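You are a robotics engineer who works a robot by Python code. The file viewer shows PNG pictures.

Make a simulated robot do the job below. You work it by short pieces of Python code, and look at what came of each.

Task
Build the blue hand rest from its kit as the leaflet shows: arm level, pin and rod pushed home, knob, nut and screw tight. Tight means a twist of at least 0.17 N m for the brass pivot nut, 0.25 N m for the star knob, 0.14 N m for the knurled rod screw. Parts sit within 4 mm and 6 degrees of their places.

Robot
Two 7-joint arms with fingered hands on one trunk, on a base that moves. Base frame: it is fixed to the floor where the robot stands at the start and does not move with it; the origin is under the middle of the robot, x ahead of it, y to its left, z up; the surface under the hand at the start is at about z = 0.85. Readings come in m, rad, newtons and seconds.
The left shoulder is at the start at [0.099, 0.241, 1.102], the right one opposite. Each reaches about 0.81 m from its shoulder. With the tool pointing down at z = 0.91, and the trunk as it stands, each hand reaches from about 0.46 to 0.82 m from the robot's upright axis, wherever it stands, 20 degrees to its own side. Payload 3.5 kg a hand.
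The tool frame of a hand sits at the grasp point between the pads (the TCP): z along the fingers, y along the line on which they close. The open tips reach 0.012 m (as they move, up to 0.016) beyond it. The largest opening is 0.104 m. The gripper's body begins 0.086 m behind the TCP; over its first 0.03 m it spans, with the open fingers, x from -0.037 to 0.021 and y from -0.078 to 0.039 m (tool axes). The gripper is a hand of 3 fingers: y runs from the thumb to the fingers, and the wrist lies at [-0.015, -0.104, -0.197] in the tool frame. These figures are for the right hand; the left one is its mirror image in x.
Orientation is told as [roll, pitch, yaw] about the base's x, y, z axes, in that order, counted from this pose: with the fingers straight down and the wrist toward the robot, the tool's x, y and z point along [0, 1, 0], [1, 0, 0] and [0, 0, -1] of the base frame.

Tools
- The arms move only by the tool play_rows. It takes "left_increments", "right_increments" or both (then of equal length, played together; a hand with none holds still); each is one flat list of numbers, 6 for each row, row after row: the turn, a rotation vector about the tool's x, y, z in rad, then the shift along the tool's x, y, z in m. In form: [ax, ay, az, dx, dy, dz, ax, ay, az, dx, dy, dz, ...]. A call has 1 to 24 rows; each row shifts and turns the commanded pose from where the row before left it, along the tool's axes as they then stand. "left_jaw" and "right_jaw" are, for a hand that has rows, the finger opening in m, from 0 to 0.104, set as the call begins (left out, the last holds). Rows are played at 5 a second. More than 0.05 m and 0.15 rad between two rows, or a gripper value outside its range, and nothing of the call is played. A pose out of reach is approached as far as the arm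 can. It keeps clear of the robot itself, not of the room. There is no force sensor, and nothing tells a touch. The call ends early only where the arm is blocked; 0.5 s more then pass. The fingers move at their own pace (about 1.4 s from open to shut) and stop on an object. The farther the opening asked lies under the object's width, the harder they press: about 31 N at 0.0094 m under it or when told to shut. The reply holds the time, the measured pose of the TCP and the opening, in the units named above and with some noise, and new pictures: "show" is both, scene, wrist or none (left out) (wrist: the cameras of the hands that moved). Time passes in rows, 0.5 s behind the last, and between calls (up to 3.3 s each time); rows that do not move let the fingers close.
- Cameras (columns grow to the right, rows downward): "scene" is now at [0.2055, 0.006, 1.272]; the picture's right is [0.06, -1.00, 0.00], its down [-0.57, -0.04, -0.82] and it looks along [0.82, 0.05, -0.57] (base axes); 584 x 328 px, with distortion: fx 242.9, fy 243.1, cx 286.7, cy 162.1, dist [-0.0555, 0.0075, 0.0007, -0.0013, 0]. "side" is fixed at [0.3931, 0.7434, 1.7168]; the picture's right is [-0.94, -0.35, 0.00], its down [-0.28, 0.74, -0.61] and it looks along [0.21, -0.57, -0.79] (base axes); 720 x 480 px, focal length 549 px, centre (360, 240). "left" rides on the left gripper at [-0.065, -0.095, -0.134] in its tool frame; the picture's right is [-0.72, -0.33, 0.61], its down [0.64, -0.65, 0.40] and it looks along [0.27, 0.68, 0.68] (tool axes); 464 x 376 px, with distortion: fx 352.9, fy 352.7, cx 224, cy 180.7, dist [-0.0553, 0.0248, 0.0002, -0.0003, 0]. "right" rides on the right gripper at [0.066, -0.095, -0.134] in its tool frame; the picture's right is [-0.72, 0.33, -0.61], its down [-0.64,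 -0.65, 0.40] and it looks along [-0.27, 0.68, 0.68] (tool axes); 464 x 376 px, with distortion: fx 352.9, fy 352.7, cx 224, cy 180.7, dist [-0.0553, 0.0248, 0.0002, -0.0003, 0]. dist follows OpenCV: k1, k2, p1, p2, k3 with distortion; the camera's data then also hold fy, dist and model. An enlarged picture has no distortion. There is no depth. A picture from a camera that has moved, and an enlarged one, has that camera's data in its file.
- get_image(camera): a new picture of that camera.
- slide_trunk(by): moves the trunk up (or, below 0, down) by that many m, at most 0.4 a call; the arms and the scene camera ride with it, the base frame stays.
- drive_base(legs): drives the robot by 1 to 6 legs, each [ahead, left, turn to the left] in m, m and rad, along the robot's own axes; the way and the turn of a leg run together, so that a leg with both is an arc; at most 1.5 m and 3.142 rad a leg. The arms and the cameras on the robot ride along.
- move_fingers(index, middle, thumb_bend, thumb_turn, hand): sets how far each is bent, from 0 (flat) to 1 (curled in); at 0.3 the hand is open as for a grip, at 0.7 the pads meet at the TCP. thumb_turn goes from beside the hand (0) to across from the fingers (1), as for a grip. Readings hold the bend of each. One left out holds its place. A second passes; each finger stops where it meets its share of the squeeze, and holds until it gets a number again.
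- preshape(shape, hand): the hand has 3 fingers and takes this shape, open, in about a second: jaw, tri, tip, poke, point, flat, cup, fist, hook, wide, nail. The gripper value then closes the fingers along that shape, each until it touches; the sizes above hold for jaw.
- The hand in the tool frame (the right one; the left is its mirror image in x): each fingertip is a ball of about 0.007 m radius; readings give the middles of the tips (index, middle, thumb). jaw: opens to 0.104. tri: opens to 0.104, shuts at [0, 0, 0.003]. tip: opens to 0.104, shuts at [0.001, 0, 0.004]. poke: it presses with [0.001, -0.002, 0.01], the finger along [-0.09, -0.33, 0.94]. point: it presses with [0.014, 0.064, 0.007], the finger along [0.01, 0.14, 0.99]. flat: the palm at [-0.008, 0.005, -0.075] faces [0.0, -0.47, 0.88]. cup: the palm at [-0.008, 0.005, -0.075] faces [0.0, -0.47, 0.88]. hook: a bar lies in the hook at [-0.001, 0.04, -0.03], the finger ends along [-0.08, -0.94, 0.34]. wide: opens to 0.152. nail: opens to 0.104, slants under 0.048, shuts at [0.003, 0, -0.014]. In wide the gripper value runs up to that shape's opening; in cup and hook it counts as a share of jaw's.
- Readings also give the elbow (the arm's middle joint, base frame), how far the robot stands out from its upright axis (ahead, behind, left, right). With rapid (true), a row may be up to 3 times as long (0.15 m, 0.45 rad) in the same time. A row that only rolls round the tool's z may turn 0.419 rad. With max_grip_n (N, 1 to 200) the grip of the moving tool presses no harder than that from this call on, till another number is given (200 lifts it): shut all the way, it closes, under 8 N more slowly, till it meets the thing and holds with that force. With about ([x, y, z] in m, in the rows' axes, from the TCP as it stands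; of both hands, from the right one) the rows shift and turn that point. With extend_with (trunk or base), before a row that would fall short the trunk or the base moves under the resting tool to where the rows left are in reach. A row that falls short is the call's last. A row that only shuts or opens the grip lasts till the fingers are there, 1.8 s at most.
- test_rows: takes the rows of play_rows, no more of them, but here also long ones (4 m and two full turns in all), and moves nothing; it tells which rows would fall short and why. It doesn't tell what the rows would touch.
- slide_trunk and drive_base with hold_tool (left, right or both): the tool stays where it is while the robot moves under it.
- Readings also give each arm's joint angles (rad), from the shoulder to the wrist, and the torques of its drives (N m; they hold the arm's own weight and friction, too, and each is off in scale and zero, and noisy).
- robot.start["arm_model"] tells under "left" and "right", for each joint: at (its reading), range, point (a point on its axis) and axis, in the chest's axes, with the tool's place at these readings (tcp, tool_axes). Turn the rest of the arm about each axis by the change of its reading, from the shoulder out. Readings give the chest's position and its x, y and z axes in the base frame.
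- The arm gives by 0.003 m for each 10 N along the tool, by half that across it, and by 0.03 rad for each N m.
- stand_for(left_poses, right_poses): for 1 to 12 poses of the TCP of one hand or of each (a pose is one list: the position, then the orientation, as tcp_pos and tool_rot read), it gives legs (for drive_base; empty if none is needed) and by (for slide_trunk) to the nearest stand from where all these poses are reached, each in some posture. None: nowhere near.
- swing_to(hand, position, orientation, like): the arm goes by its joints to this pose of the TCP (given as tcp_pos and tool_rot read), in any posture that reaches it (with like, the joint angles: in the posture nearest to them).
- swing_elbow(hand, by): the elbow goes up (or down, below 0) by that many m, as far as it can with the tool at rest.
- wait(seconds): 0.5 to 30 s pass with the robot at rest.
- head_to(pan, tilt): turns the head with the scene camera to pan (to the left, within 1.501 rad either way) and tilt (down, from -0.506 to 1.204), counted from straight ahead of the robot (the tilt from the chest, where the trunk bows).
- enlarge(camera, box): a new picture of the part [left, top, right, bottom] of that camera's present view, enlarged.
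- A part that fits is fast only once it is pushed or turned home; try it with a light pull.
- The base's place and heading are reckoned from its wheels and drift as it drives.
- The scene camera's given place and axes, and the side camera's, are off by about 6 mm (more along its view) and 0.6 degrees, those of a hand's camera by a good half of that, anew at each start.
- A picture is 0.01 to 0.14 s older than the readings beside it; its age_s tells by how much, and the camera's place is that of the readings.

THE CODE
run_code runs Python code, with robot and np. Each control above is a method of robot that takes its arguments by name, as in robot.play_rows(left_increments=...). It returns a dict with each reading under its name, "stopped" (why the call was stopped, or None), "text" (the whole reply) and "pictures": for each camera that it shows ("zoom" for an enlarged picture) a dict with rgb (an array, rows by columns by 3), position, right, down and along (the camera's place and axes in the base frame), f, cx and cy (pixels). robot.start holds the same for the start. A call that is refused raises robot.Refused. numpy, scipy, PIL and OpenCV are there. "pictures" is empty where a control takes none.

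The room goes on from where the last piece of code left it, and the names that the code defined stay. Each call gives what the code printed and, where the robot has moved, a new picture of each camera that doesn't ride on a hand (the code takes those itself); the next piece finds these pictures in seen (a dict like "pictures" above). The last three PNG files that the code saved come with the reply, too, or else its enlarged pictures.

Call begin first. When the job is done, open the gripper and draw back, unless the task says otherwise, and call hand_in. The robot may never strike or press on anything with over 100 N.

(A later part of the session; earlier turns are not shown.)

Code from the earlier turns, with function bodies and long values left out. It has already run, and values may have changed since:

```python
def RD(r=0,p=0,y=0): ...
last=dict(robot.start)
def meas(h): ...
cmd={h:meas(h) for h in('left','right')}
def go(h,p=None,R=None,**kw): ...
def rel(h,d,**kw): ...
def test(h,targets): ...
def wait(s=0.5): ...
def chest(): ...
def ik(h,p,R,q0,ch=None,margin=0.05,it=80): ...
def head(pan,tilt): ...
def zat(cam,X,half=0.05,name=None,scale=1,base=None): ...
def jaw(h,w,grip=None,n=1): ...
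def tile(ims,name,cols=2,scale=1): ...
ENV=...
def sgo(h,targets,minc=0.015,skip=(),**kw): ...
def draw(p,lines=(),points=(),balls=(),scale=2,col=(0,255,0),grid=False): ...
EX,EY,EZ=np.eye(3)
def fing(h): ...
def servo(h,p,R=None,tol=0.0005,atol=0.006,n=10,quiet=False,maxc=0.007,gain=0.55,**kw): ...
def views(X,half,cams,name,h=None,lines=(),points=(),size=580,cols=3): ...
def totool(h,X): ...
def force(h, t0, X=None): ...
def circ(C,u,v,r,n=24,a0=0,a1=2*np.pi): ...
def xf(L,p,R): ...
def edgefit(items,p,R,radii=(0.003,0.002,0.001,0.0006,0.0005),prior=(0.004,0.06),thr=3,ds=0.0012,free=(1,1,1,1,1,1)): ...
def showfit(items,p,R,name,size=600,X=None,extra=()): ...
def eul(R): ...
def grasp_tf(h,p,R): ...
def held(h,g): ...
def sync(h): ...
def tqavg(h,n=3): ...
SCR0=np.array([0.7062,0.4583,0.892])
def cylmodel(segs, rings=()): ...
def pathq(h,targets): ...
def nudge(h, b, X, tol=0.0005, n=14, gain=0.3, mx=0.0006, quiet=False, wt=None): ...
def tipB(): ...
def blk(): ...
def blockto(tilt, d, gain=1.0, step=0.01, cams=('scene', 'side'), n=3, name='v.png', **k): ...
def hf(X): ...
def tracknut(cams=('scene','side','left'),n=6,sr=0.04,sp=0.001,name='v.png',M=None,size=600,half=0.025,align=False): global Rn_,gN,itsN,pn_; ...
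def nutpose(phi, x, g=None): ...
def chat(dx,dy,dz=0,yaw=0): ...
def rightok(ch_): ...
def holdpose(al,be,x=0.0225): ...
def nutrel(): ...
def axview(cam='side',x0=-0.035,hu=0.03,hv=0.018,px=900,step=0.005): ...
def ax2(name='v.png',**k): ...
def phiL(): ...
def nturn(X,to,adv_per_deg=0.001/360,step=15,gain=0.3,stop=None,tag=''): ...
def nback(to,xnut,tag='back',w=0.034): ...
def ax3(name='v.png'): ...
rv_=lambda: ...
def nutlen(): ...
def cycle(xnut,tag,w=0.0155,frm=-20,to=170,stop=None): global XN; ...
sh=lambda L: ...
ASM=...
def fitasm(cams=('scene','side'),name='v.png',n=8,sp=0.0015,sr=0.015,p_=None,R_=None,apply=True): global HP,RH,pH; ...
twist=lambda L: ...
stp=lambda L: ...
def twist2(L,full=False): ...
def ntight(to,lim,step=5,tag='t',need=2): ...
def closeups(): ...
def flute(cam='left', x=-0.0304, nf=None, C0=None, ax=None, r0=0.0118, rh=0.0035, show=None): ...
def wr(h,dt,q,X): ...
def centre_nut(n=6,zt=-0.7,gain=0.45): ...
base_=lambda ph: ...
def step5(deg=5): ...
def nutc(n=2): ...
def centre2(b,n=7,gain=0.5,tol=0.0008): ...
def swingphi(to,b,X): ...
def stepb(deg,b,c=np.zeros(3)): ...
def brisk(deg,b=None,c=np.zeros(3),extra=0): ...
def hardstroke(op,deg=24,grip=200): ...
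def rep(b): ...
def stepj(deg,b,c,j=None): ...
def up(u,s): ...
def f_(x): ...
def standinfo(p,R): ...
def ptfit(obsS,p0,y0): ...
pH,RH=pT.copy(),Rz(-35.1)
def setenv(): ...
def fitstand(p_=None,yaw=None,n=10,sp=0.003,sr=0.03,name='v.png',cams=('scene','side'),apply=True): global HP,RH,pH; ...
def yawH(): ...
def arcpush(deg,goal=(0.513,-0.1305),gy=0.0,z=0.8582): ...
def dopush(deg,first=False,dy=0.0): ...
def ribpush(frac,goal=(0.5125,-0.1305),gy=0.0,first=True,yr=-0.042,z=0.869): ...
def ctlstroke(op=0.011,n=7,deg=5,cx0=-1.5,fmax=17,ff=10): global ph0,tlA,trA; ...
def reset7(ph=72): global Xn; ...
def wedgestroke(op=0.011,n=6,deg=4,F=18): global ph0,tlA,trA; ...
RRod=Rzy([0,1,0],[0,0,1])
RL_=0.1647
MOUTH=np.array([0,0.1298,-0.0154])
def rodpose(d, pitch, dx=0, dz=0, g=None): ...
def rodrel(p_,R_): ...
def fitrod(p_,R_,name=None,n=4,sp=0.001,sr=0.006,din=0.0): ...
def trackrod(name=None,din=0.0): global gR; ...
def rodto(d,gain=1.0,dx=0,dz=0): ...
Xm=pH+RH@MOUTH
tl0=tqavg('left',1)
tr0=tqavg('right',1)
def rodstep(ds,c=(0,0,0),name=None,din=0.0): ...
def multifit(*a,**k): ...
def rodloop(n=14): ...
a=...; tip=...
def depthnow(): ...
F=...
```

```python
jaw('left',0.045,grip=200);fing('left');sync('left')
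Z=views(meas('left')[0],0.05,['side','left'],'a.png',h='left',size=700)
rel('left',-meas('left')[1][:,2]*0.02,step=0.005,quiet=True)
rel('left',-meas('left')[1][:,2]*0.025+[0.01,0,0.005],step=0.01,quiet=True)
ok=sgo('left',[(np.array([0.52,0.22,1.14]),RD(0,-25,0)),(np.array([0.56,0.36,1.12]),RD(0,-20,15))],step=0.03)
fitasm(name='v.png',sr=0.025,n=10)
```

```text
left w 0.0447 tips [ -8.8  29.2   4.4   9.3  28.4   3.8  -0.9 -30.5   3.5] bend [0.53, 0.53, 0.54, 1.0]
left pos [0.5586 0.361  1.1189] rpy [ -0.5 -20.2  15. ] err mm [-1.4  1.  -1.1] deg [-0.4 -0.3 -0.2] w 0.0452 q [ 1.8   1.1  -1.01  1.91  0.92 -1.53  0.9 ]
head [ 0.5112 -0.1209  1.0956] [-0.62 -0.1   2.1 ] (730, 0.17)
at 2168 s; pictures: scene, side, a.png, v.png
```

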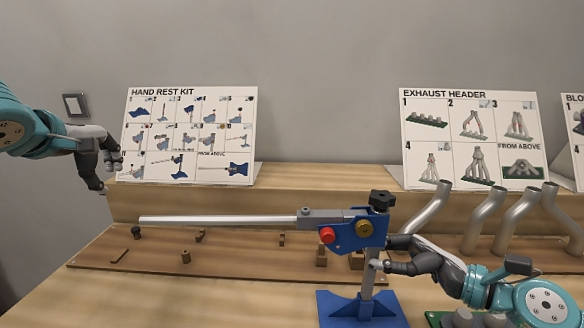

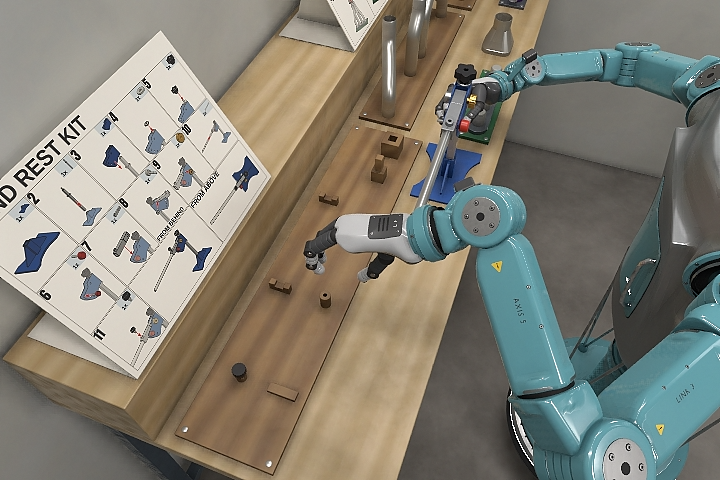

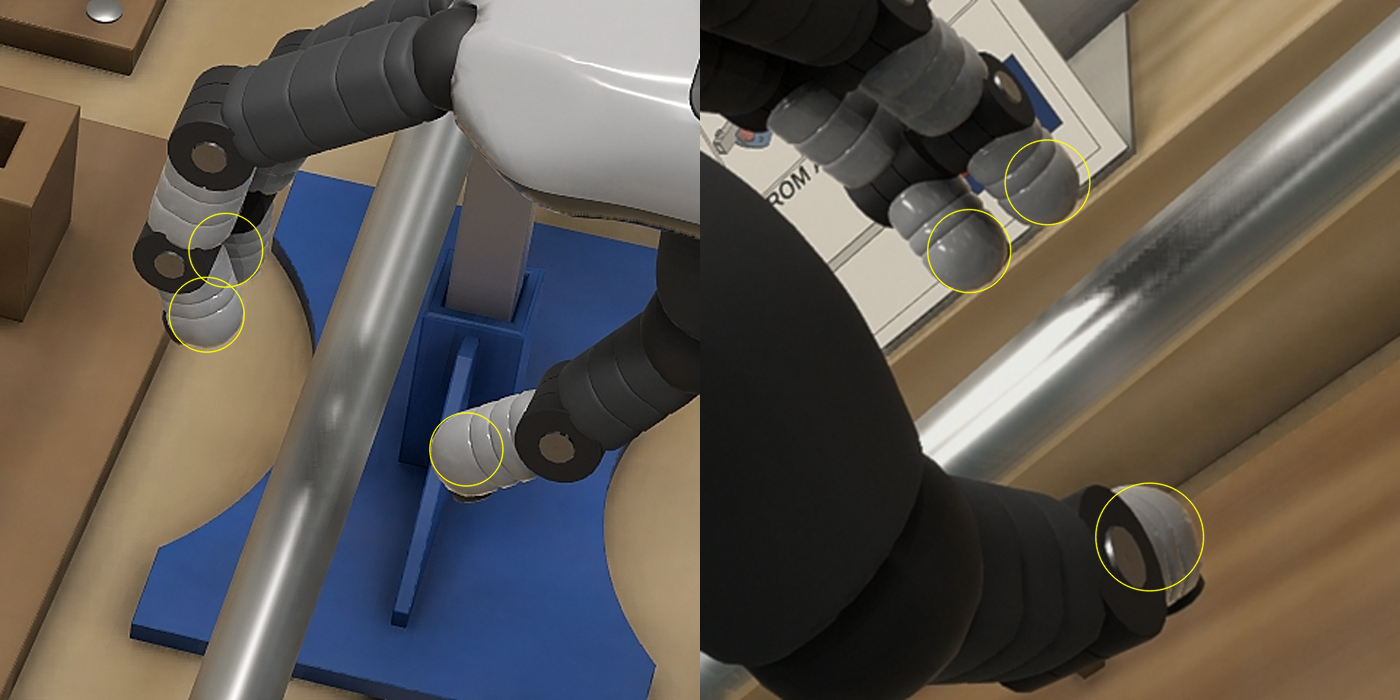

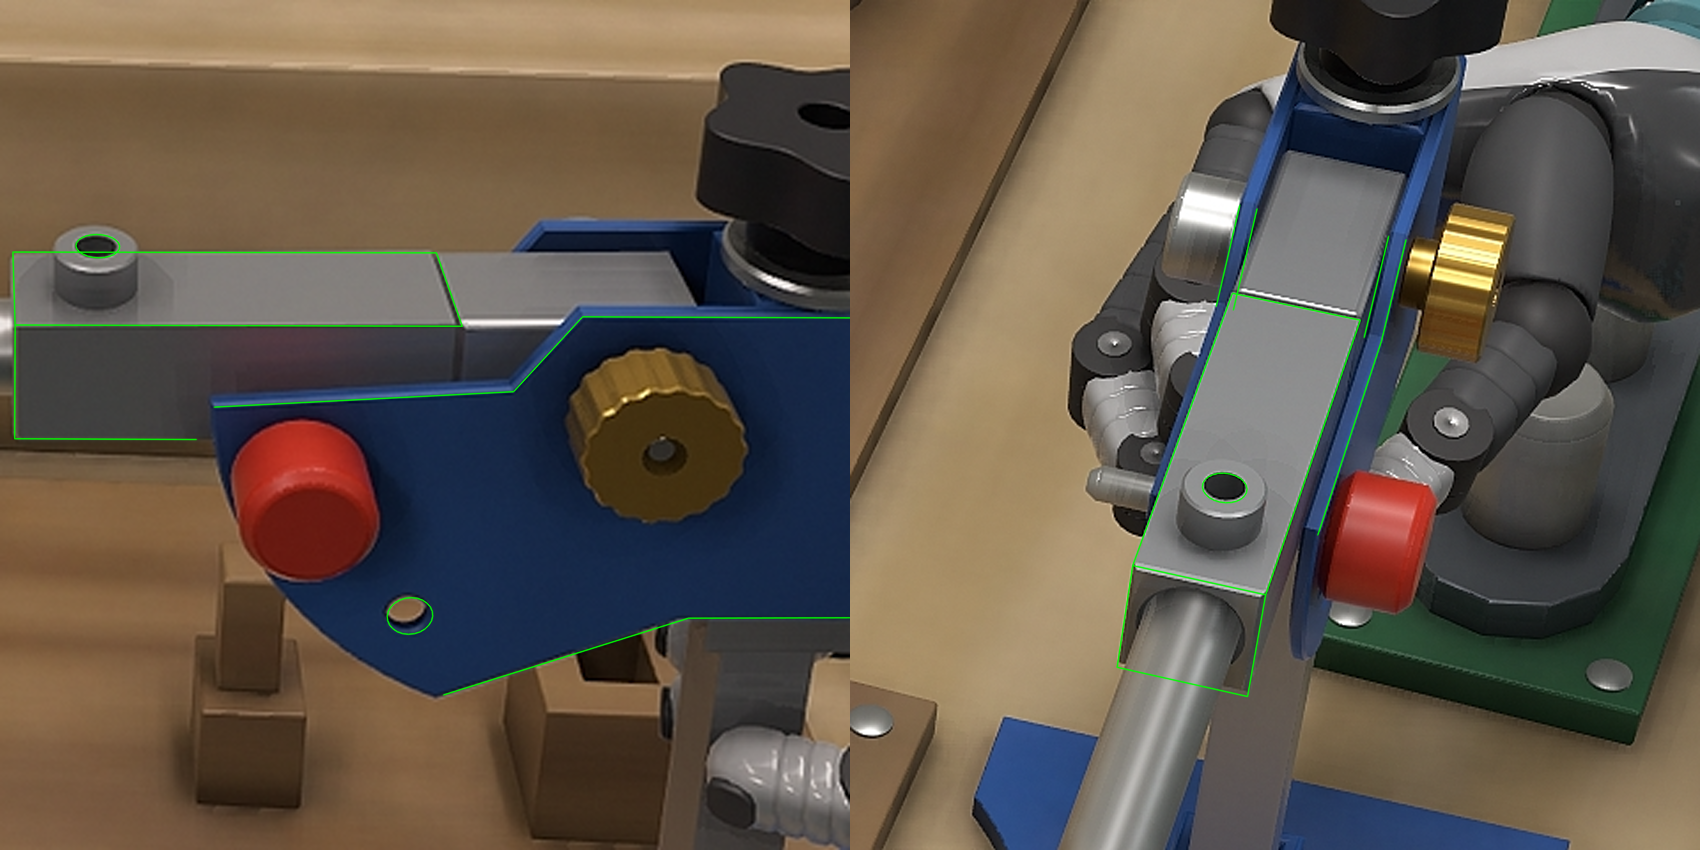

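```python
def rodcheck(name='a.png',side=False):
    p_=pH+RH@(MOUTH+[0,RL_-0.072,-0.001]);R_=RH@RRod
    it=[(zat('scene',p_+R_[:,2]*0.13,0.04),cylmodel([(0.07,RL_-0.002,0.008)],[(RL_-0.0004,0.0078)])),(zat('scene',p_+R_[:,2]*-0.05,0.04),cylmodel([(-0.088,0.0,0.008)])),
        (zat('side',p_+R_[:,2]*-0.06,0.035),cylmodel([(-0.088,-0.03,0.008)]))]
    if side: it.append((zat('side',p_+R_[:,2]*0.12,0.05),cylmodel([(0.05,RL_-0.002,0.008)],[(RL_,0.0073)])))
    p,R,q=multifit(it,p_,R_,8,0.001,0.008,C=(0,0,0),radii=(0.003,0.0015,0.0008,0.0005),prior=(0.005,0.03))
    tile([draw(z,xf(M(p,R,z),p,R),scale=440/z['rgb'].shape[0]) for z,M in it],name,2)
    rodrel(p,R);e=(p+R[:,2]*RL_-pH)@RH-MOUTH;print('outer end vs mouth mm',(e*1000).round(1),'world tilt deg',np.degrees(R[2,2]).round(2),q);return p,R
rodcheck()
head(0.5,0.4)
print(SCR0)
Z=views(np.array(SCR0)-[0,0,0.01],0.03,['scene','side','left'],'b.png',points=[SCR0])
```

```text
tip vs mouth mm [  0.2 -71.5   0.4] axis deg (x,z) [ 0.15 -0.99]
outer end vs mouth mm [  1.1 257.9  -5.3] world tilt deg -1.61 (410, 0.0)
[0.7062 0.4583 0.892 ]
at 2169 s; pictures: scene, side, a.png, b.png
```

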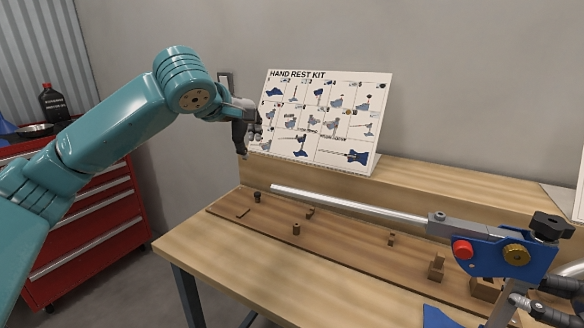

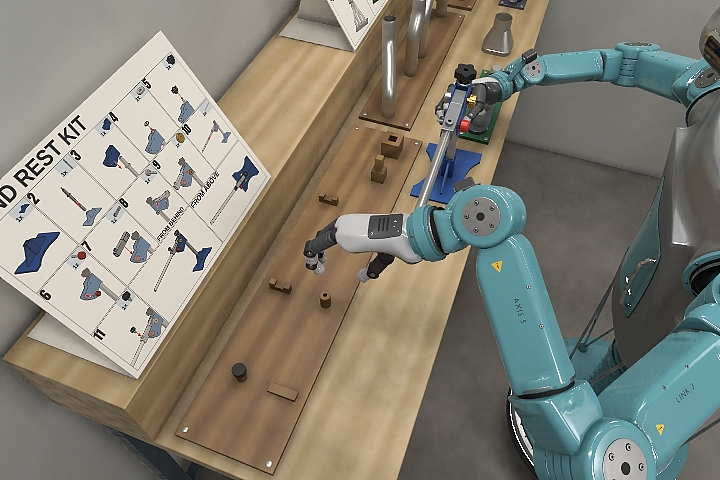

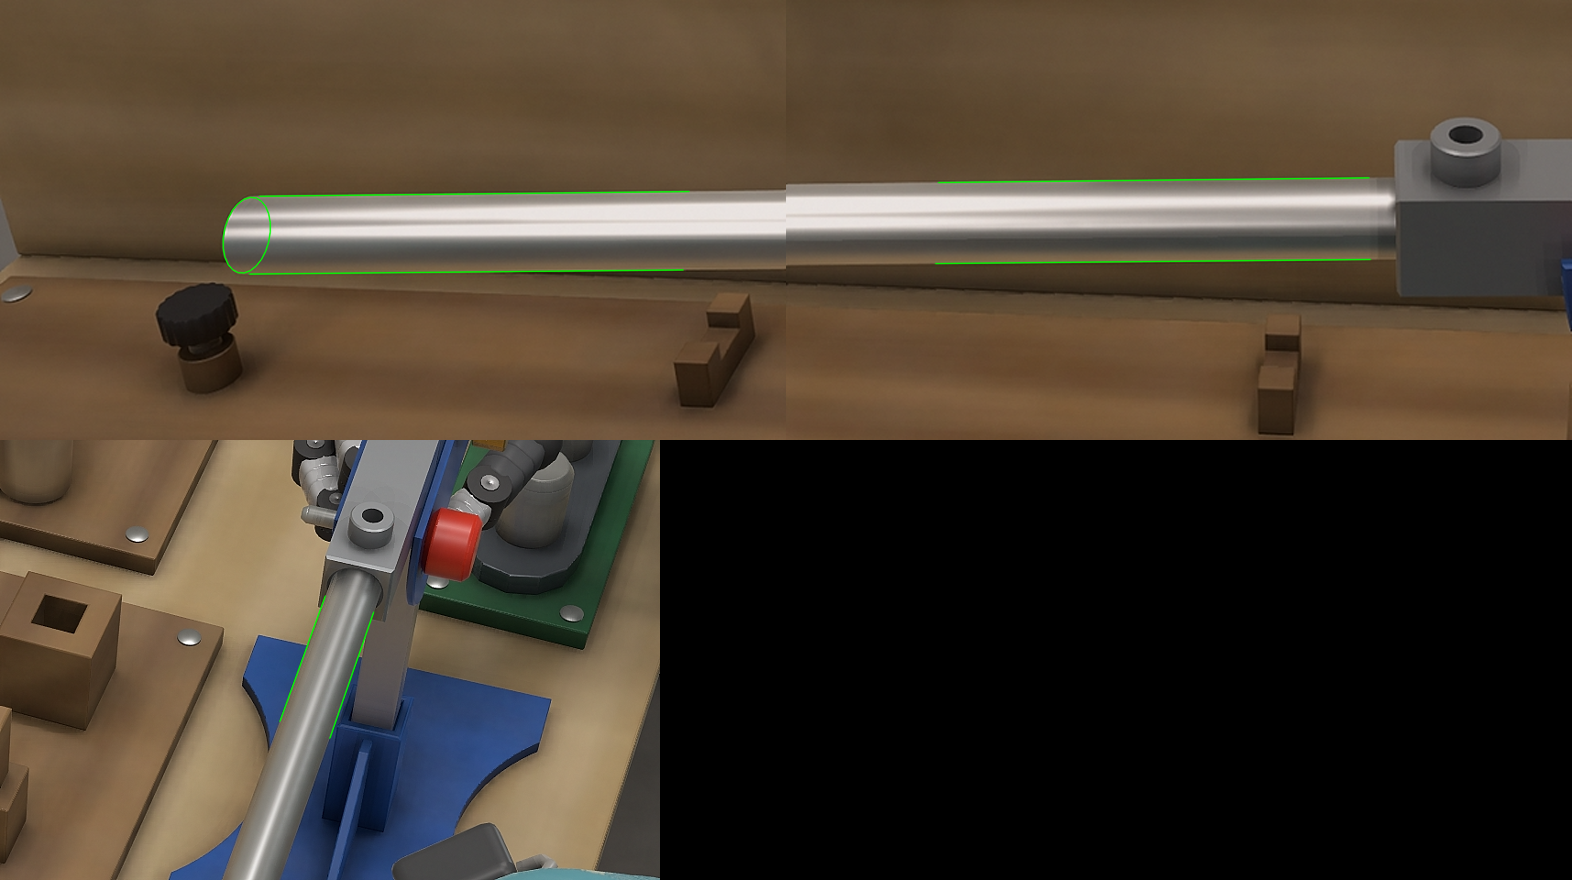

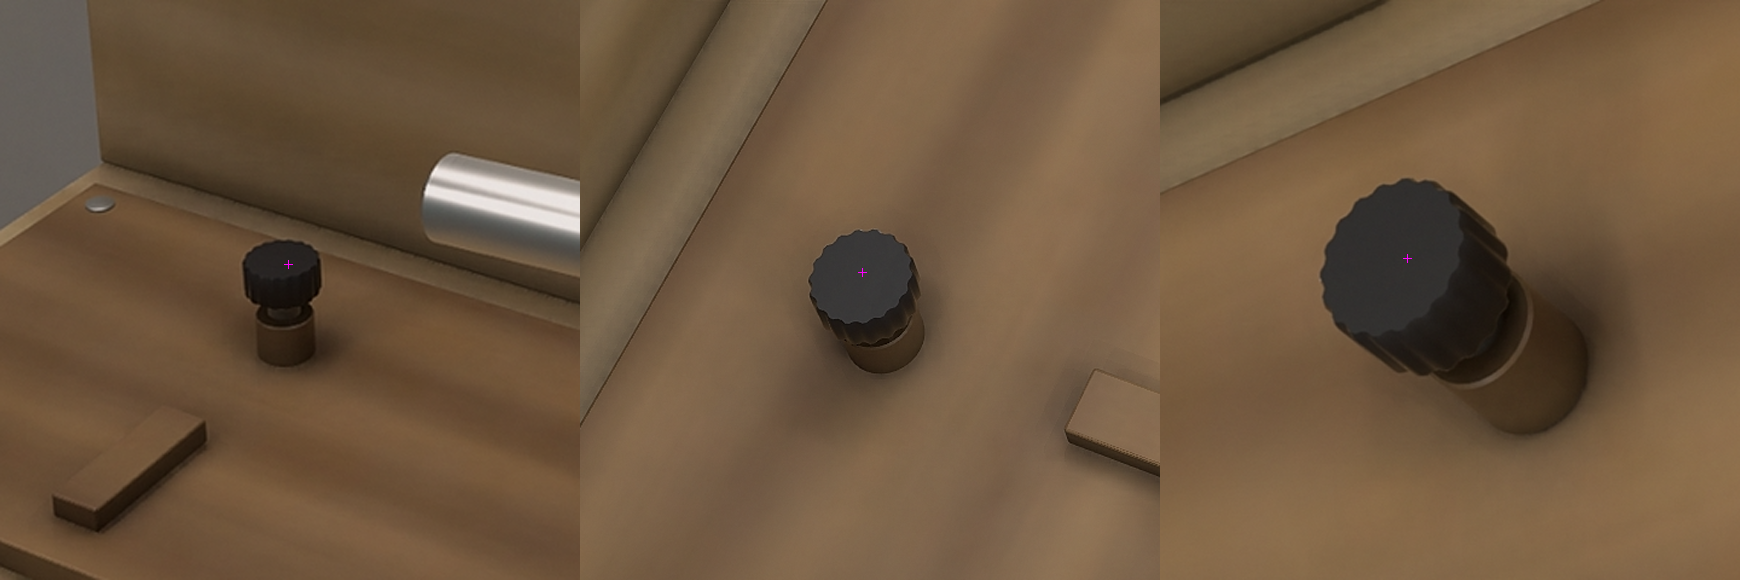

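```python
XB=pH+RH@[0,0.116,0.0036];print(XB)
r=robot.stand_for(left_poses=[[0.7055,0.4595,0.888,0,0,np.radians(y)] for y in (20,)]+[[0.7055,0.4595,0.95,0,0,np.radians(20)]]);print(r['text'])
```

```text
[ 0.5069 -0.0049  1.098 ]
legs: [[0.15, 0.0, 0.0]]
by: 0.0
at 2169 s; pictures: scene, side
```

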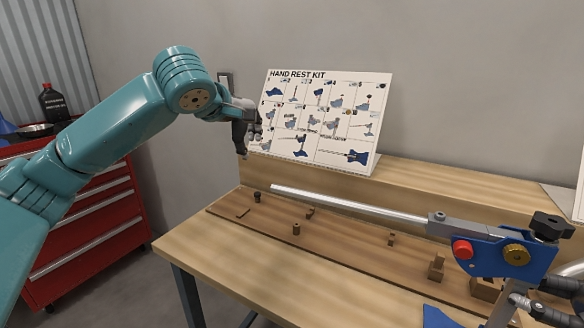

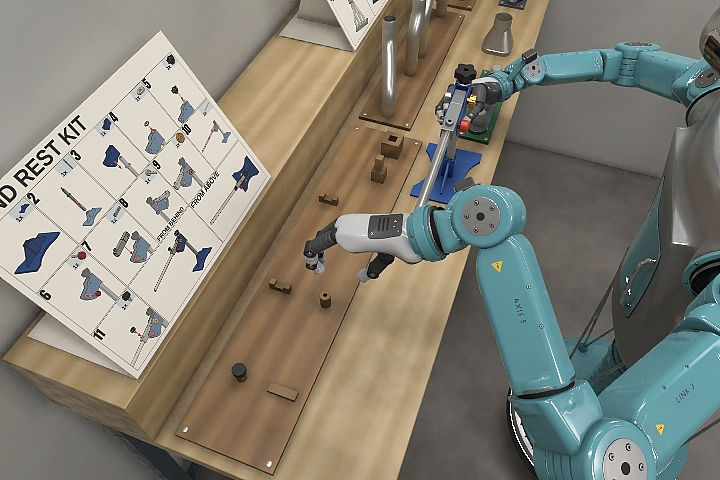

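```python
S0_=np.array([0.7055,0.4595,0.892])
for yw in (0,20,35):
    Rt=RD(0,0,yw);tg=[(S0_+[-0.03,-0.01,0.08],Rt),(S0_+[0,0,0.03],Rt),(S0_+[0,0,-0.003],Rt)]
    print(yw,test('left',tg)[:330].replace('\n',' '),pathq('left',tg).round(2))
PB=XB+[0,0,0.022]
c0_,A0_=chest()
for dx,dy,dz in [(0,0,0),(-0.06,0,0),(0,0,0.1),(-0.06,0,0.1),(0,-0.1,0),(0,-0.1,0.1)]:
    ch=(c0_+[dx,dy,dz],A0_)
    q=np.array([1.8,0.45,-1.0,1.85,1.0,-1.9,1.1]);o=[]
    for yw in range(20,-181,-20):
        q2,ok=ik('left',PB,RD(0,0,yw),q,ch,0.05)
        if ok: q=q2
        o.append('%d'%yw if ok else '-')
    print(dx,dy,dz,' '.join(o))
```

```text
0 left hand would fall short: row 2, 3 (row 2: the arm is stretched; short by 0.006 m and 0.0 rad; the last pose is in reach with the trunk moved by -0.05 m; with extend_with the robot looks for a place from which the rows are in reach) left fingertips at the last pose, as now bent (base frame): [[0.734, 0.45, 0.883], [0.734, 0.46 [ 1.7   0.49 -1.04  0.2   1.3  -0.96 -0.38]
20 every row is in reach left fingertips at the last pose, as now bent (base frame): [[0.736, 0.461, 0.883], [0.73, 0.477, 0.883], [0.676, 0.449, 0.884]] [ 1.65  0.56 -1.12  0.49  1.01 -1.01  0.28]
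35 every row is in reach left fingertips at the last pose, as now bent (base frame): [[0.734, 0.468, 0.883], [0.724, 0.483, 0.883], [0.68, 0.441, 0.884]] [ 1.66  0.51 -1.15  0.48  0.84 -1.09  0.62]
0 0 0 20 0 -20 -40 -60 -80 -100 -120 - - -
-0.06 0 0 20 0 -20 -40 -60 -80 - - - - -
0 0 0.1 20 0 -20 -40 -60 -80 -100 -120 -140 - -
-0.06 0 0.1 20 0 -20 -40 -60 -80 -100 - - - -
0 -0.1 0 20 0 -20 -40 -60 -80 -100 -120 - - -
0 -0.1 0.1 20 0 -20 -40 -60 -80 -100 -120 -140 - -
at 2169 s; pictures: scene, side
```

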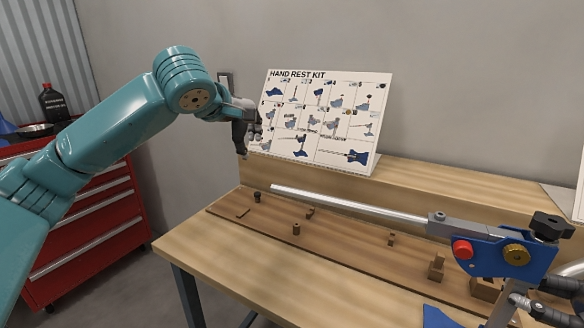

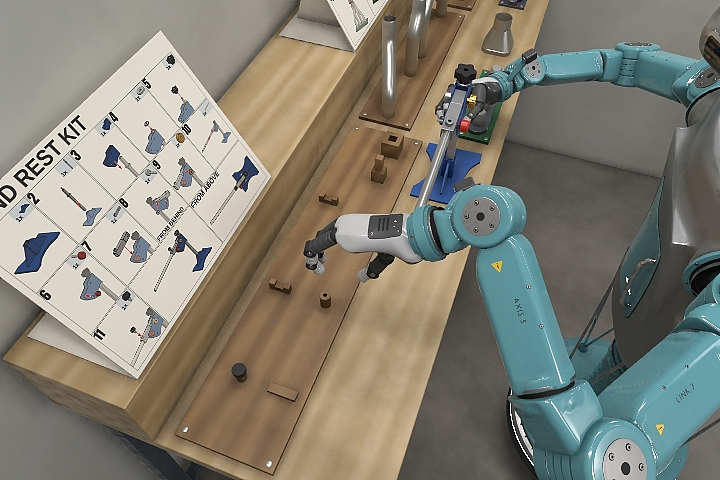

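```python
ENV.pop('rod',None);ENV['rodH']=([0.487,0.0,1.062],[0.517,0.27,1.092]);ENV['sup1']=([0.70,0.04,0.85],[0.742,0.06,0.88]);ENV['sup2']=([0.70,0.27,0.85],[0.742,0.29,0.88])
bS=np.array([-0.0003,0.0008,-0.002]);Rs_=RD(0,0,26)
jaw('left',0.036,grip=200)
Ps_=S0_-Rs_@bS
ok=sgo('left',[(Ps_+[-0.04,-0.015,0.10],Rs_),(Ps_+[0,0,0.035],Rs_),(Ps_+[0,0,0.018],Rs_)],step=0.03,minc=0.003)
if ok:
    servo('left',Ps_+[0,0,0.016],Rs_,tol=0.001,n=3)
    for nf in (16,18,20): print(flute(nf=nf,C0=S0_,ax=EZ,r0=0.0112,rh=0.0))
    SM=cylmodel([(-0.011,0,0.0113)],[(0,0.0112)])
    it=[(zat(c,S0_,0.025),SM) for c in ('side','left')]
    ps_,Rs2,q=edgefit(it,S0_,np.eye(3),radii=(0.002,0.001,0.0005),prior=(0.004,0.02));print(ps_,eul(Rs2),q);showfit(it,ps_,Rs2,'a.png')
```

```text
left pos [0.7048 0.4578 0.9045] rpy [-0.5 -0.2 25.7] err mm [ 0.2 -1.6 -3.5] deg [-0.3 -0.4 -0.3] w 0.0357 q [ 1.67  0.59 -1.12  0.59  0.93 -1.09  0.45]
left at [0.7041 0.4595 0.9071] off mm [-0.55  0.08  1.1 ] deg [-0.13  0.    0.13] cmd off [-0.2  0.7  1.9] n 2
Traceback (most recent call last):
  File "code263", line 8, in <module>
    for nf in (16,18,20): print(flute(nf=nf,C0=S0_,ax=EZ,r0=0.0112,rh=0.0))
                                ~~~~~^^^^^^^^^^^^^^^^^^^^^^^^^^^^^^^^^^^^^
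  File "code36", line 28, in edgefit
    P,Tn=samp(L(p,R,z) if callable(L) else L,ds);W=P@R.T+p;u=proj(z,W);t=proj(z,W+Tn@R.T*1e-4)-u;t/=np.linalg.norm(t,axis=1)[:,None]+1e-12;nr=np.c_[-t[:,1],t[:,0]]
                                                             ~~~~^^^^^
  File "code6", line 18, in proj
    Y=(X-np.array(p['position']))@Rof(p)
                                  ~~~^^^
  File "code6", line 11, in Rof
    U,_,V=np.linalg.svd(M); return U@V
          ~~~~~~~~~~~~~^^^
numpy.linalg.LinAlgError: 1-dimensional array given. Array must be at least two-dimensional
at 2175 s; pictures: scene, side, 4944_zoom.png
```

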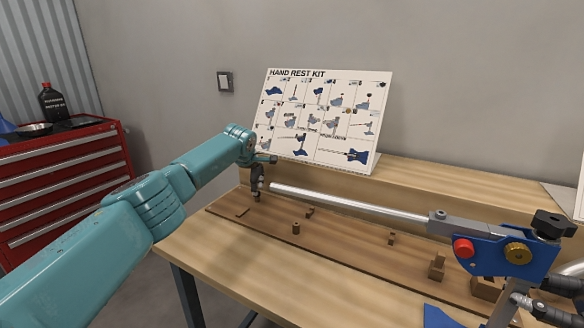

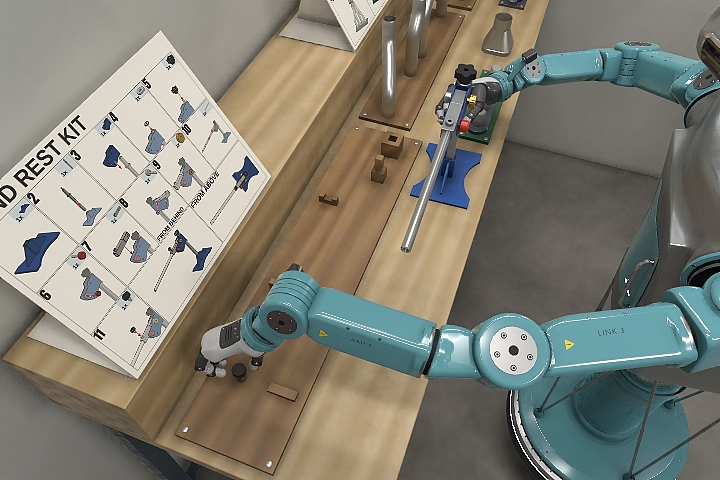

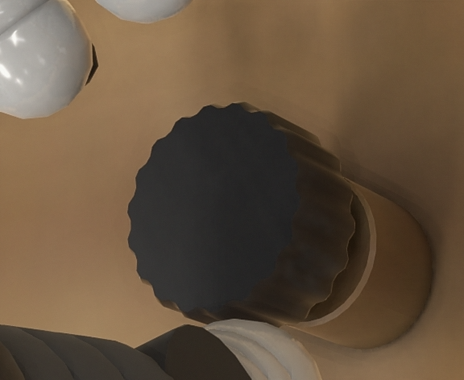

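```python
try: print(flute(nf=18,C0=S0_,ax=np.array([[0,1,0],[0,0,1],[1,0,0]],float),r0=0.011,rh=0.0))
except Exception as e: print('ERR',e)
SM=cylmodel([(-0.011,0,0.0114)],[(0,0.011)])
def fitscr(p_,R_=np.eye(3),cams=('side','left'),name='a.png',M=None,n=6,sr=0.0,pr=0.01):
    it=[(zat(c,p_+R_@[0,0,-0.008],0.022),M or SM) for c in cams]
    p,R,q=multifit(it,p_,R_,n,0.001,sr,C=(0,0,0),radii=(0.002,0.001,0.0006),prior=(0.004,pr))
    if name: showfit(it,p,R,name,X=p+R@[0,0,-0.008])
    return p,R,q
ps_,Rs2,q=fitscr(S0_,name=None);print(ps_,eul(Rs2),q)
rel('left',[0,0,-0.010],step=0.005,quiet=True,extra=1)
ps_,Rs2,q=fitscr(ps_);print(ps_,eul(Rs2),q,totool('left',ps_)*1000)
```

```text
(18, 9.0, 31, array([-0.5, -1.5]))
[0.7049 0.4602 0.8952] [-0.04 -0.    0.1 ] (76, 0.18)
[0.7056 0.4598 0.8939] [-0.05 -1.96 -0.03] (105, 0.17) [-0.4613  0.0112  1.6528]
at 2176 s; pictures: scene, side, a.png
```

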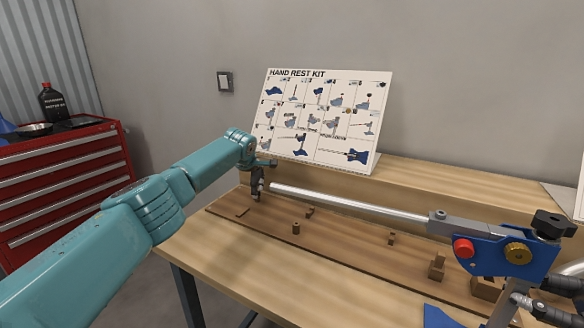

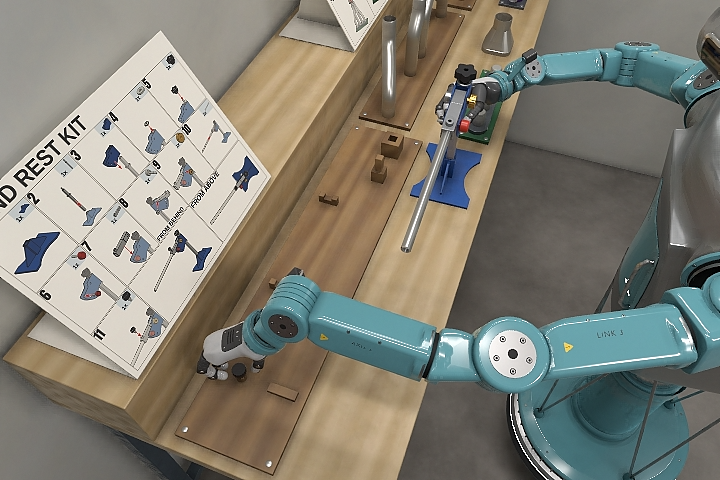

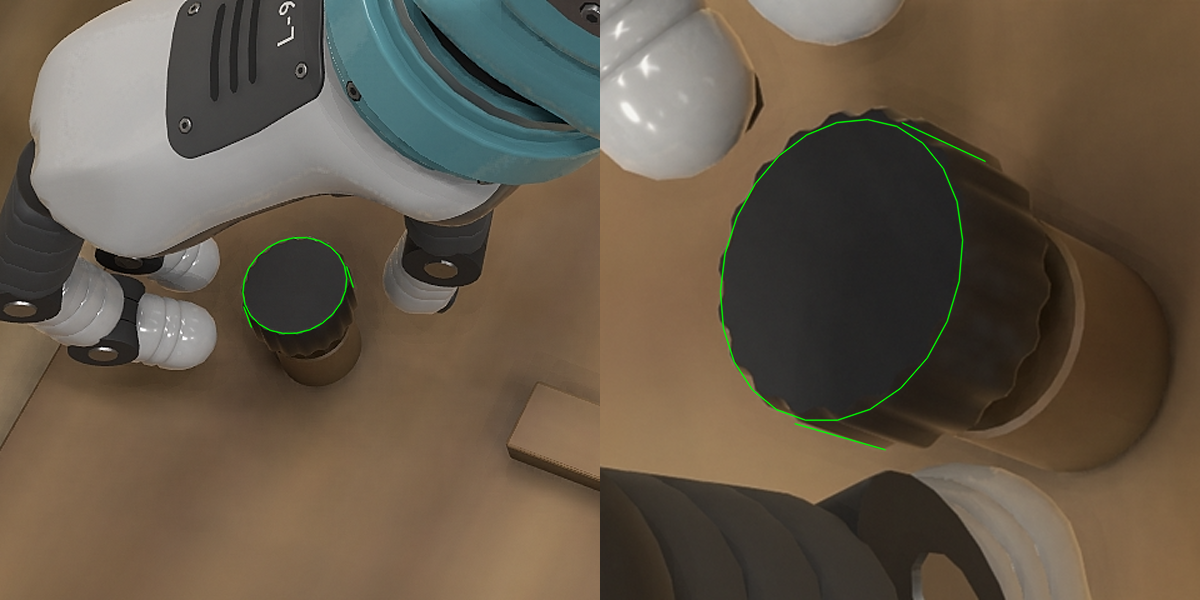

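```python
SM=cylmodel([(-0.011,0,0.0117)],[(0,0.0114)])
ps_=np.array([0.7056,0.4596,0.8932])
nudge('left',bS,ps_,tol=0.0008,n=8,gain=0.5,mx=0.002)
ps_,Rs2,q=fitscr(ps_,name=None,pr=0.002);print(ps_,eul(Rs2),q,totool('left',ps_)*1000)
jaw('left',0.026);jaw('left',0.015);wait(0.5);fing('left')
gS=grasp_tf('left',ps_,np.eye(3))
tl0=tqavg('left',1)
for i in range(4):
    rel('left',[0,0,0.004],quiet=True,extra=0);print(force('left',tl0).round(1),((meas('left')[0]-cmd['left'][0])*1000).round(1))
rel('left',[-0.003,0,0.02],step=0.008,quiet=True);fing('left')
Z=views(held('left',gS)[0]-[0,0,0.01],0.025,['scene','side','left'],'a.png',h='left')
```

```text
point off mm [-0.25 -0.41  0.7 ] n 7
[0.7051 0.4599 0.8936] [-0.05  0.03 -0.  ] (103, 0.14) [ 0.4653  0.9138 -1.7075]
left w 0.0162 tips [ -9.2  13.6   4.    7.6  14.5   4.3   0.1 -16.1   2.9] bend [0.64, 0.64, 0.64, 1.0]
[ 0.2  0.2 -0.5] [-1.6 -1.2 -2.4]
[ 0.8  0.2 -0.6] [-0.5 -1.6 -2.7]
[ 0.4  0.4 -0.8] [ 0.2 -0.3 -2. ]
[ 0.7  0.3 -1.1] [ 0.1 -0.8 -1.6]
left w 0.0173 tips [ -7.6  13.9   4.5   8.7  14.5   4.    1.  -16.8   2.6] bend [0.64, 0.64, 0.63, 1.0]
at 2189 s; pictures: scene, side, a.png
```

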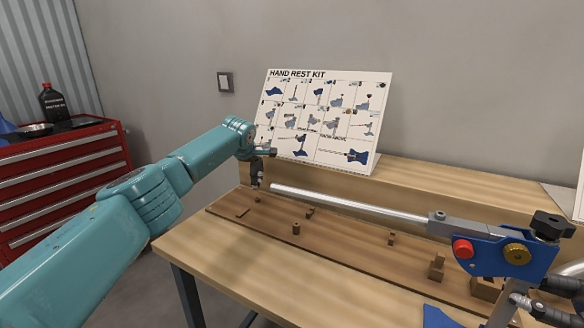

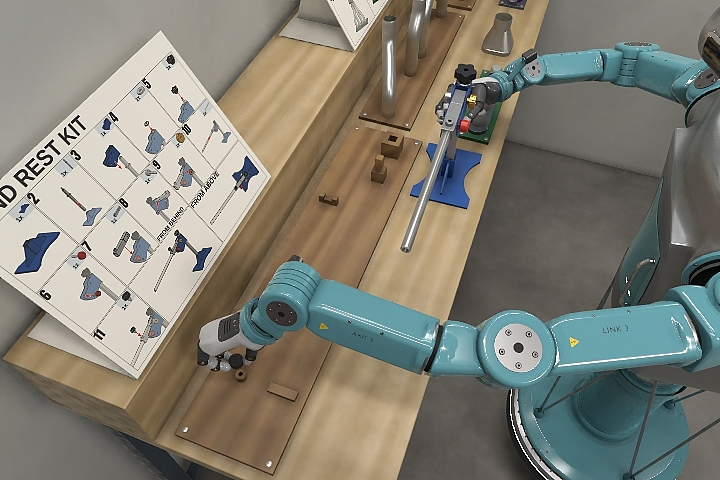

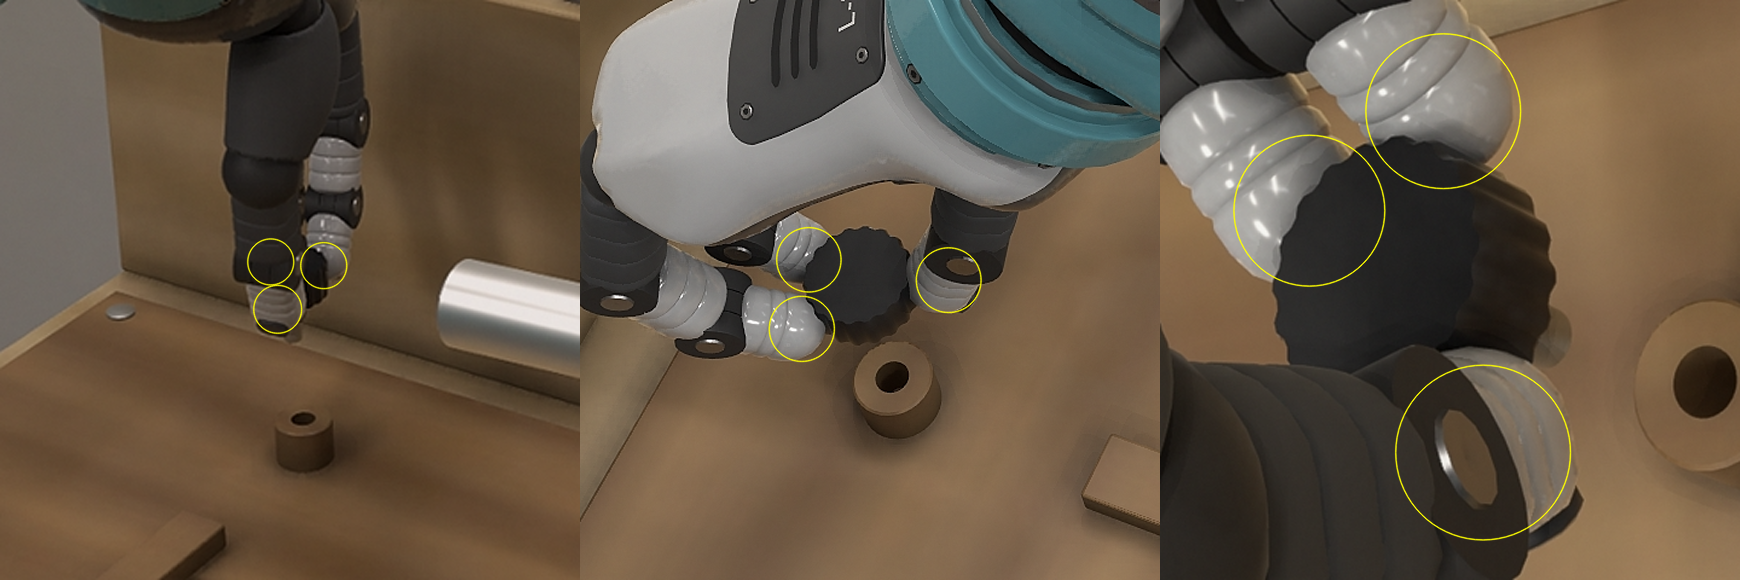

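```python
YS=-45;Rs_=RH@RD(0,0,YS)
tg=[(np.array([0.66,0.44,1.02]),RD(0,0,24)),(np.array([0.60,0.40,1.16]),RD(0,0,15)),(np.array([0.55,0.2,1.17]),RD(0,0,-15)),(XB+[0,0,0.05],Rs_)]
ok=sgo('left',tg,step=0.025,astep=0.08,minc=0.01)
head(0.0,0.3);fing('left');fing('right')
fitasm(name=None,n=5);setenv();XB=pH+RH@[0,0.116,0.0036]
if ok:
    go('left',XB+[0,0,0.034],Rs_,step=0.008)
    Z=views(XB+[0,0,0.017],0.025,['scene','side','left'],'a.png',h='left',points=[XB,held('left',gS)[0]])
```

```text
left pos [ 0.5048 -0.0041  1.1478] rpy [ -0.4  -0.9 -43.1] err mm [-2.1  0.8 -0.2] deg [-0.3 -0.2 -0.2] w 0.0158 q [ 1.99  0.24 -1.01  1.45  1.4  -1.6   0.45]
left w 0.0161 tips [ -9.4  14.2   4.3   8.1  15.7   4.    0.1 -16.4   2.5] bend [0.64, 0.64, 0.64, 1.0]
right w 0.0116 tips [  7.2  13.    4.1 -11.   13.6   3.5   0.3 -14.6   3.3] bend [0.66, 0.66, 0.66, 1.0]
head [ 0.5117 -0.1208  1.0953] [-0.54  0.04  2.23] (676, 0.18)
left pos [ 0.5051 -0.0044  1.1318] rpy [ -0.5  -0.9 -43.1] err mm [-2.1  0.5  0. ] deg [-0.3 -0.3 -0.2] w 0.0152 q [ 1.95  0.26 -1.02  1.49  1.38 -1.58  0.46]
at 2198 s; pictures: scene, side, a.png
```

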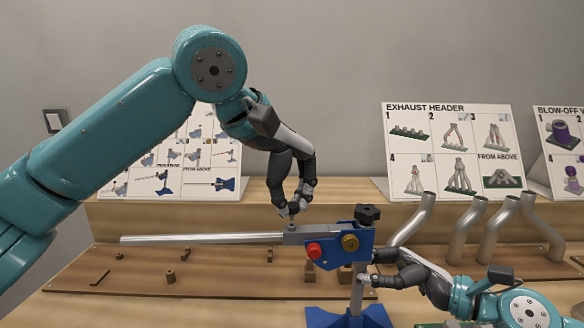

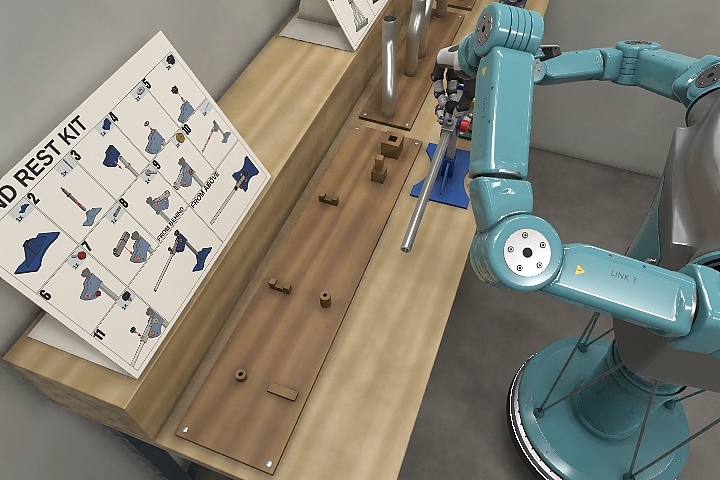

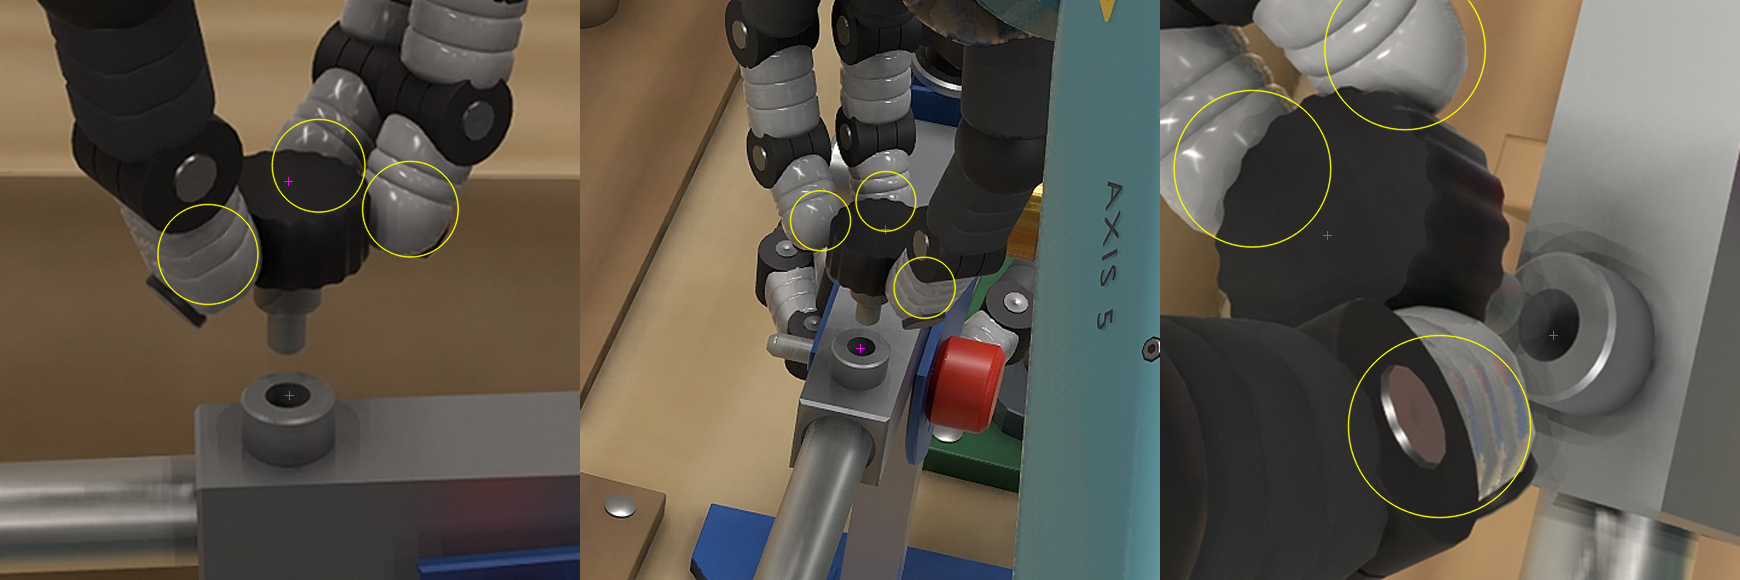

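```python
def SMf(Ls=0.0265):
    return {'scene':cylmodel([(-0.009,-0.001,0.0117),(-0.018,-0.015,0.005),(-Ls+0.0005,-0.021,0.0028)],[(-Ls,0.0025)]),
            'side':cylmodel([(-0.010,-0.001,0.0117),(-Ls+0.0005,-0.023,0.0028)],[(0,0.0114),(-Ls,0.0025)]),
            'left':cylmodel([(-0.011,0,0.0117)],[(0,0.0114),(-Ls,0.0025)])}
def trackscr(name='a.png',Ls=0.0265,cams=('scene','side','left'),n=8,upd_=True):
    global gS
    p_,R_=held('left',gS);M=SMf(Ls)
    it=[(zat(c,p_+R_@[0,0,-0.016],0.022),M[c]) for c in cams]
    p,R,q=multifit(it,p_,R_,n,0.0007,0.03,C=(0,0,-0.015),radii=(0.0015,0.0008,0.0005),prior=(0.003,0.08))
    if name: showfit(it,p,R,name,X=p+R@[0,0,-0.016],extra=[circ(XB,RH[:,0],RH[:,1],0.0032)])
    tip=(p-R[:,2]*Ls-XB)@RH;a=RH.T@R[:,2]
    print('tip vs hole',(tip*1000).round(1),'tilt deg',np.degrees(a[:2]).round(1),q,'in tool',(totool('left',p)*1000).round(1),(meas('left')[1].T@R[:,2]).round(3))
    if upd_: gS=grasp_tf('left',p,R)
    return tip,a
for Ls in (0.025,0.0265,0.028): trackscr(None,Ls,upd_=False)
trackscr()
```

```text
tip vs hole [-0.5  0.3 10.2] tilt deg [ 1.  -3.6] (123, 0.19) in tool [ 0.5  2.5 -1.1] [-0.032  0.067 -0.997]
tip vs hole [-0.5  0.1  9. ] tilt deg [ 1.2 -1.5] (154, 0.17) in tool [ 1.   2.2 -1.5] [-0.004  0.044 -0.999]
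tip vs hole [-0.3 -0.5  8.4] tilt deg [0.1 0.2] (127, 0.18) in tool [ 0.8  1.8 -2.4] [ 0.002  0.009 -1.   ]
tip vs hole [-0.4 -0.3  8.7] tilt deg [ 1.4 -1.9] (150, 0.19) in tool [ 0.7  2.7 -1.2] [-0.007  0.05  -0.999]
at 2198 s; pictures: a.png
```

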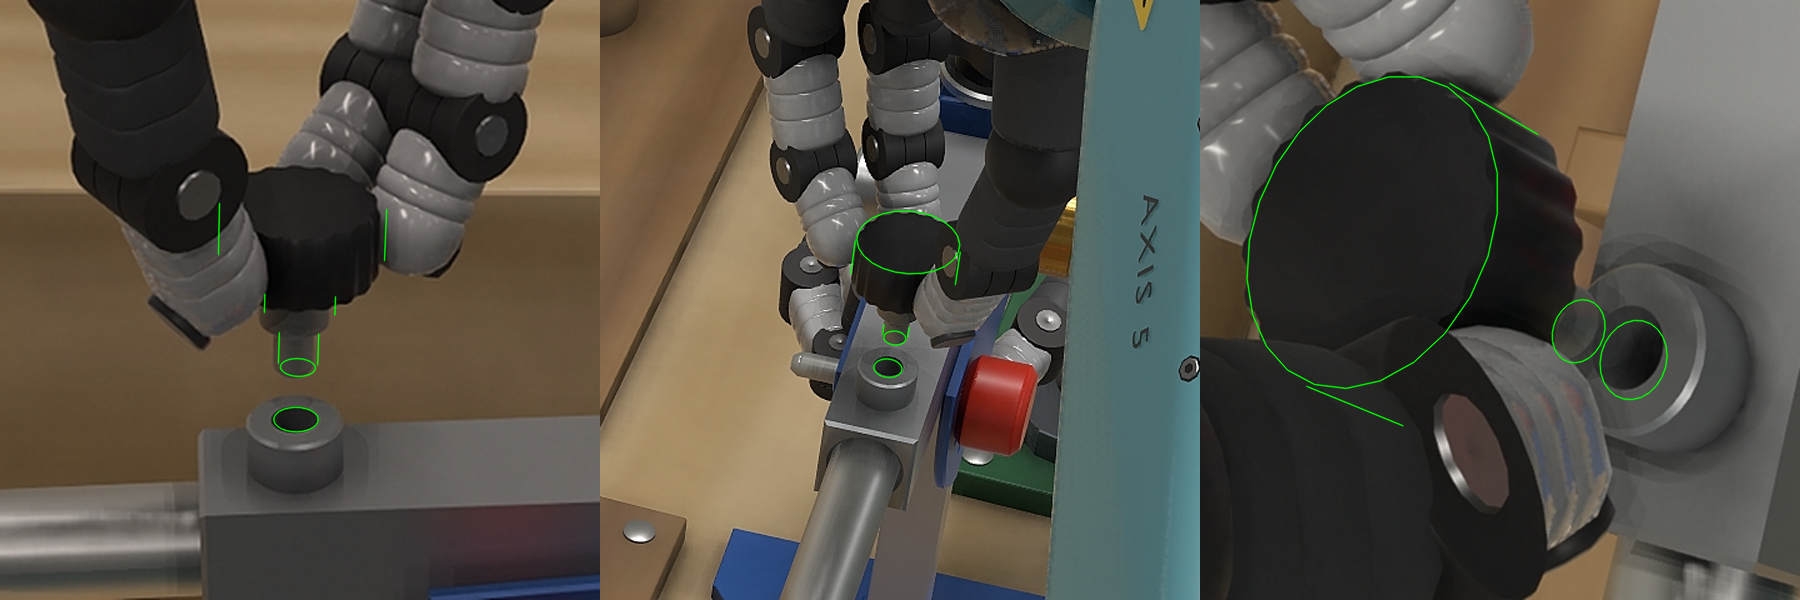

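```python
def tipfit(name=None):
    global gS
    p_,R_=held('left',gS);M=SMf()
    it=[(zat(c,p_+R_@[0,0,-0.02],0.022),M[c]) for c in ('scene','side')]
    p,R,q=multifit(it,p_,R_,6,0.0007,0.0,C=(0,0,-0.015),radii=(0.0015,0.0008,0.0005),prior=(0.003,0.015))
    if name: showfit(it,p,R,name,X=p+R@[0,0,-0.02],size=800)
    tip=(p-R[:,2]*0.0265-XB)@RH;print('tip',(tip*1000).round(1),'tilt',np.degrees((RH.T@R[:,2])[:2]).round(1),q,end=' ');gS=(grasp_tf('left',p,R)[0],gS[1]);return tip
tl0=tqavg('left',1);tip=tipfit();print()
for i in range(10):
    e=np.linalg.norm(tip[:2])
    if tip[2]<0.0026 and e<0.0007: break
    dz=np.clip(0.0018-tip[2],-0.003,0.001)
    rel('left',RH@np.r_[np.clip(-0.5*tip[:2],-0.001,0.001),dz*0.8],quiet=True,extra=2);tip=tipfit();print(force('left',tl0).round(1))
tipfit('a.png')
```

```text
tip [-0.5  0.3  9.1] tilt [ 1.  -1.5] (97, 0.14) 
tip [-0.1  0.1  6.7] tilt [ 1.  -2.3] (90, 0.13) [ 0.3 -0.4 -0.8]
tip [-0.4  0.9  4.5] tilt [ 0.9 -0.9] (91, 0.2) [ 0.1 -0.1 -0.1]
tip [-0.4 -0.3  1.4] tilt [ 1.8 -2.6] (104, 0.19) [0.1 0.1 0. ]
tip [-0.6 -0.2  1.5] tilt [ 2.1 -3. ] (103, 0.19)
at 2202 s; pictures: scene, side, a.png
```

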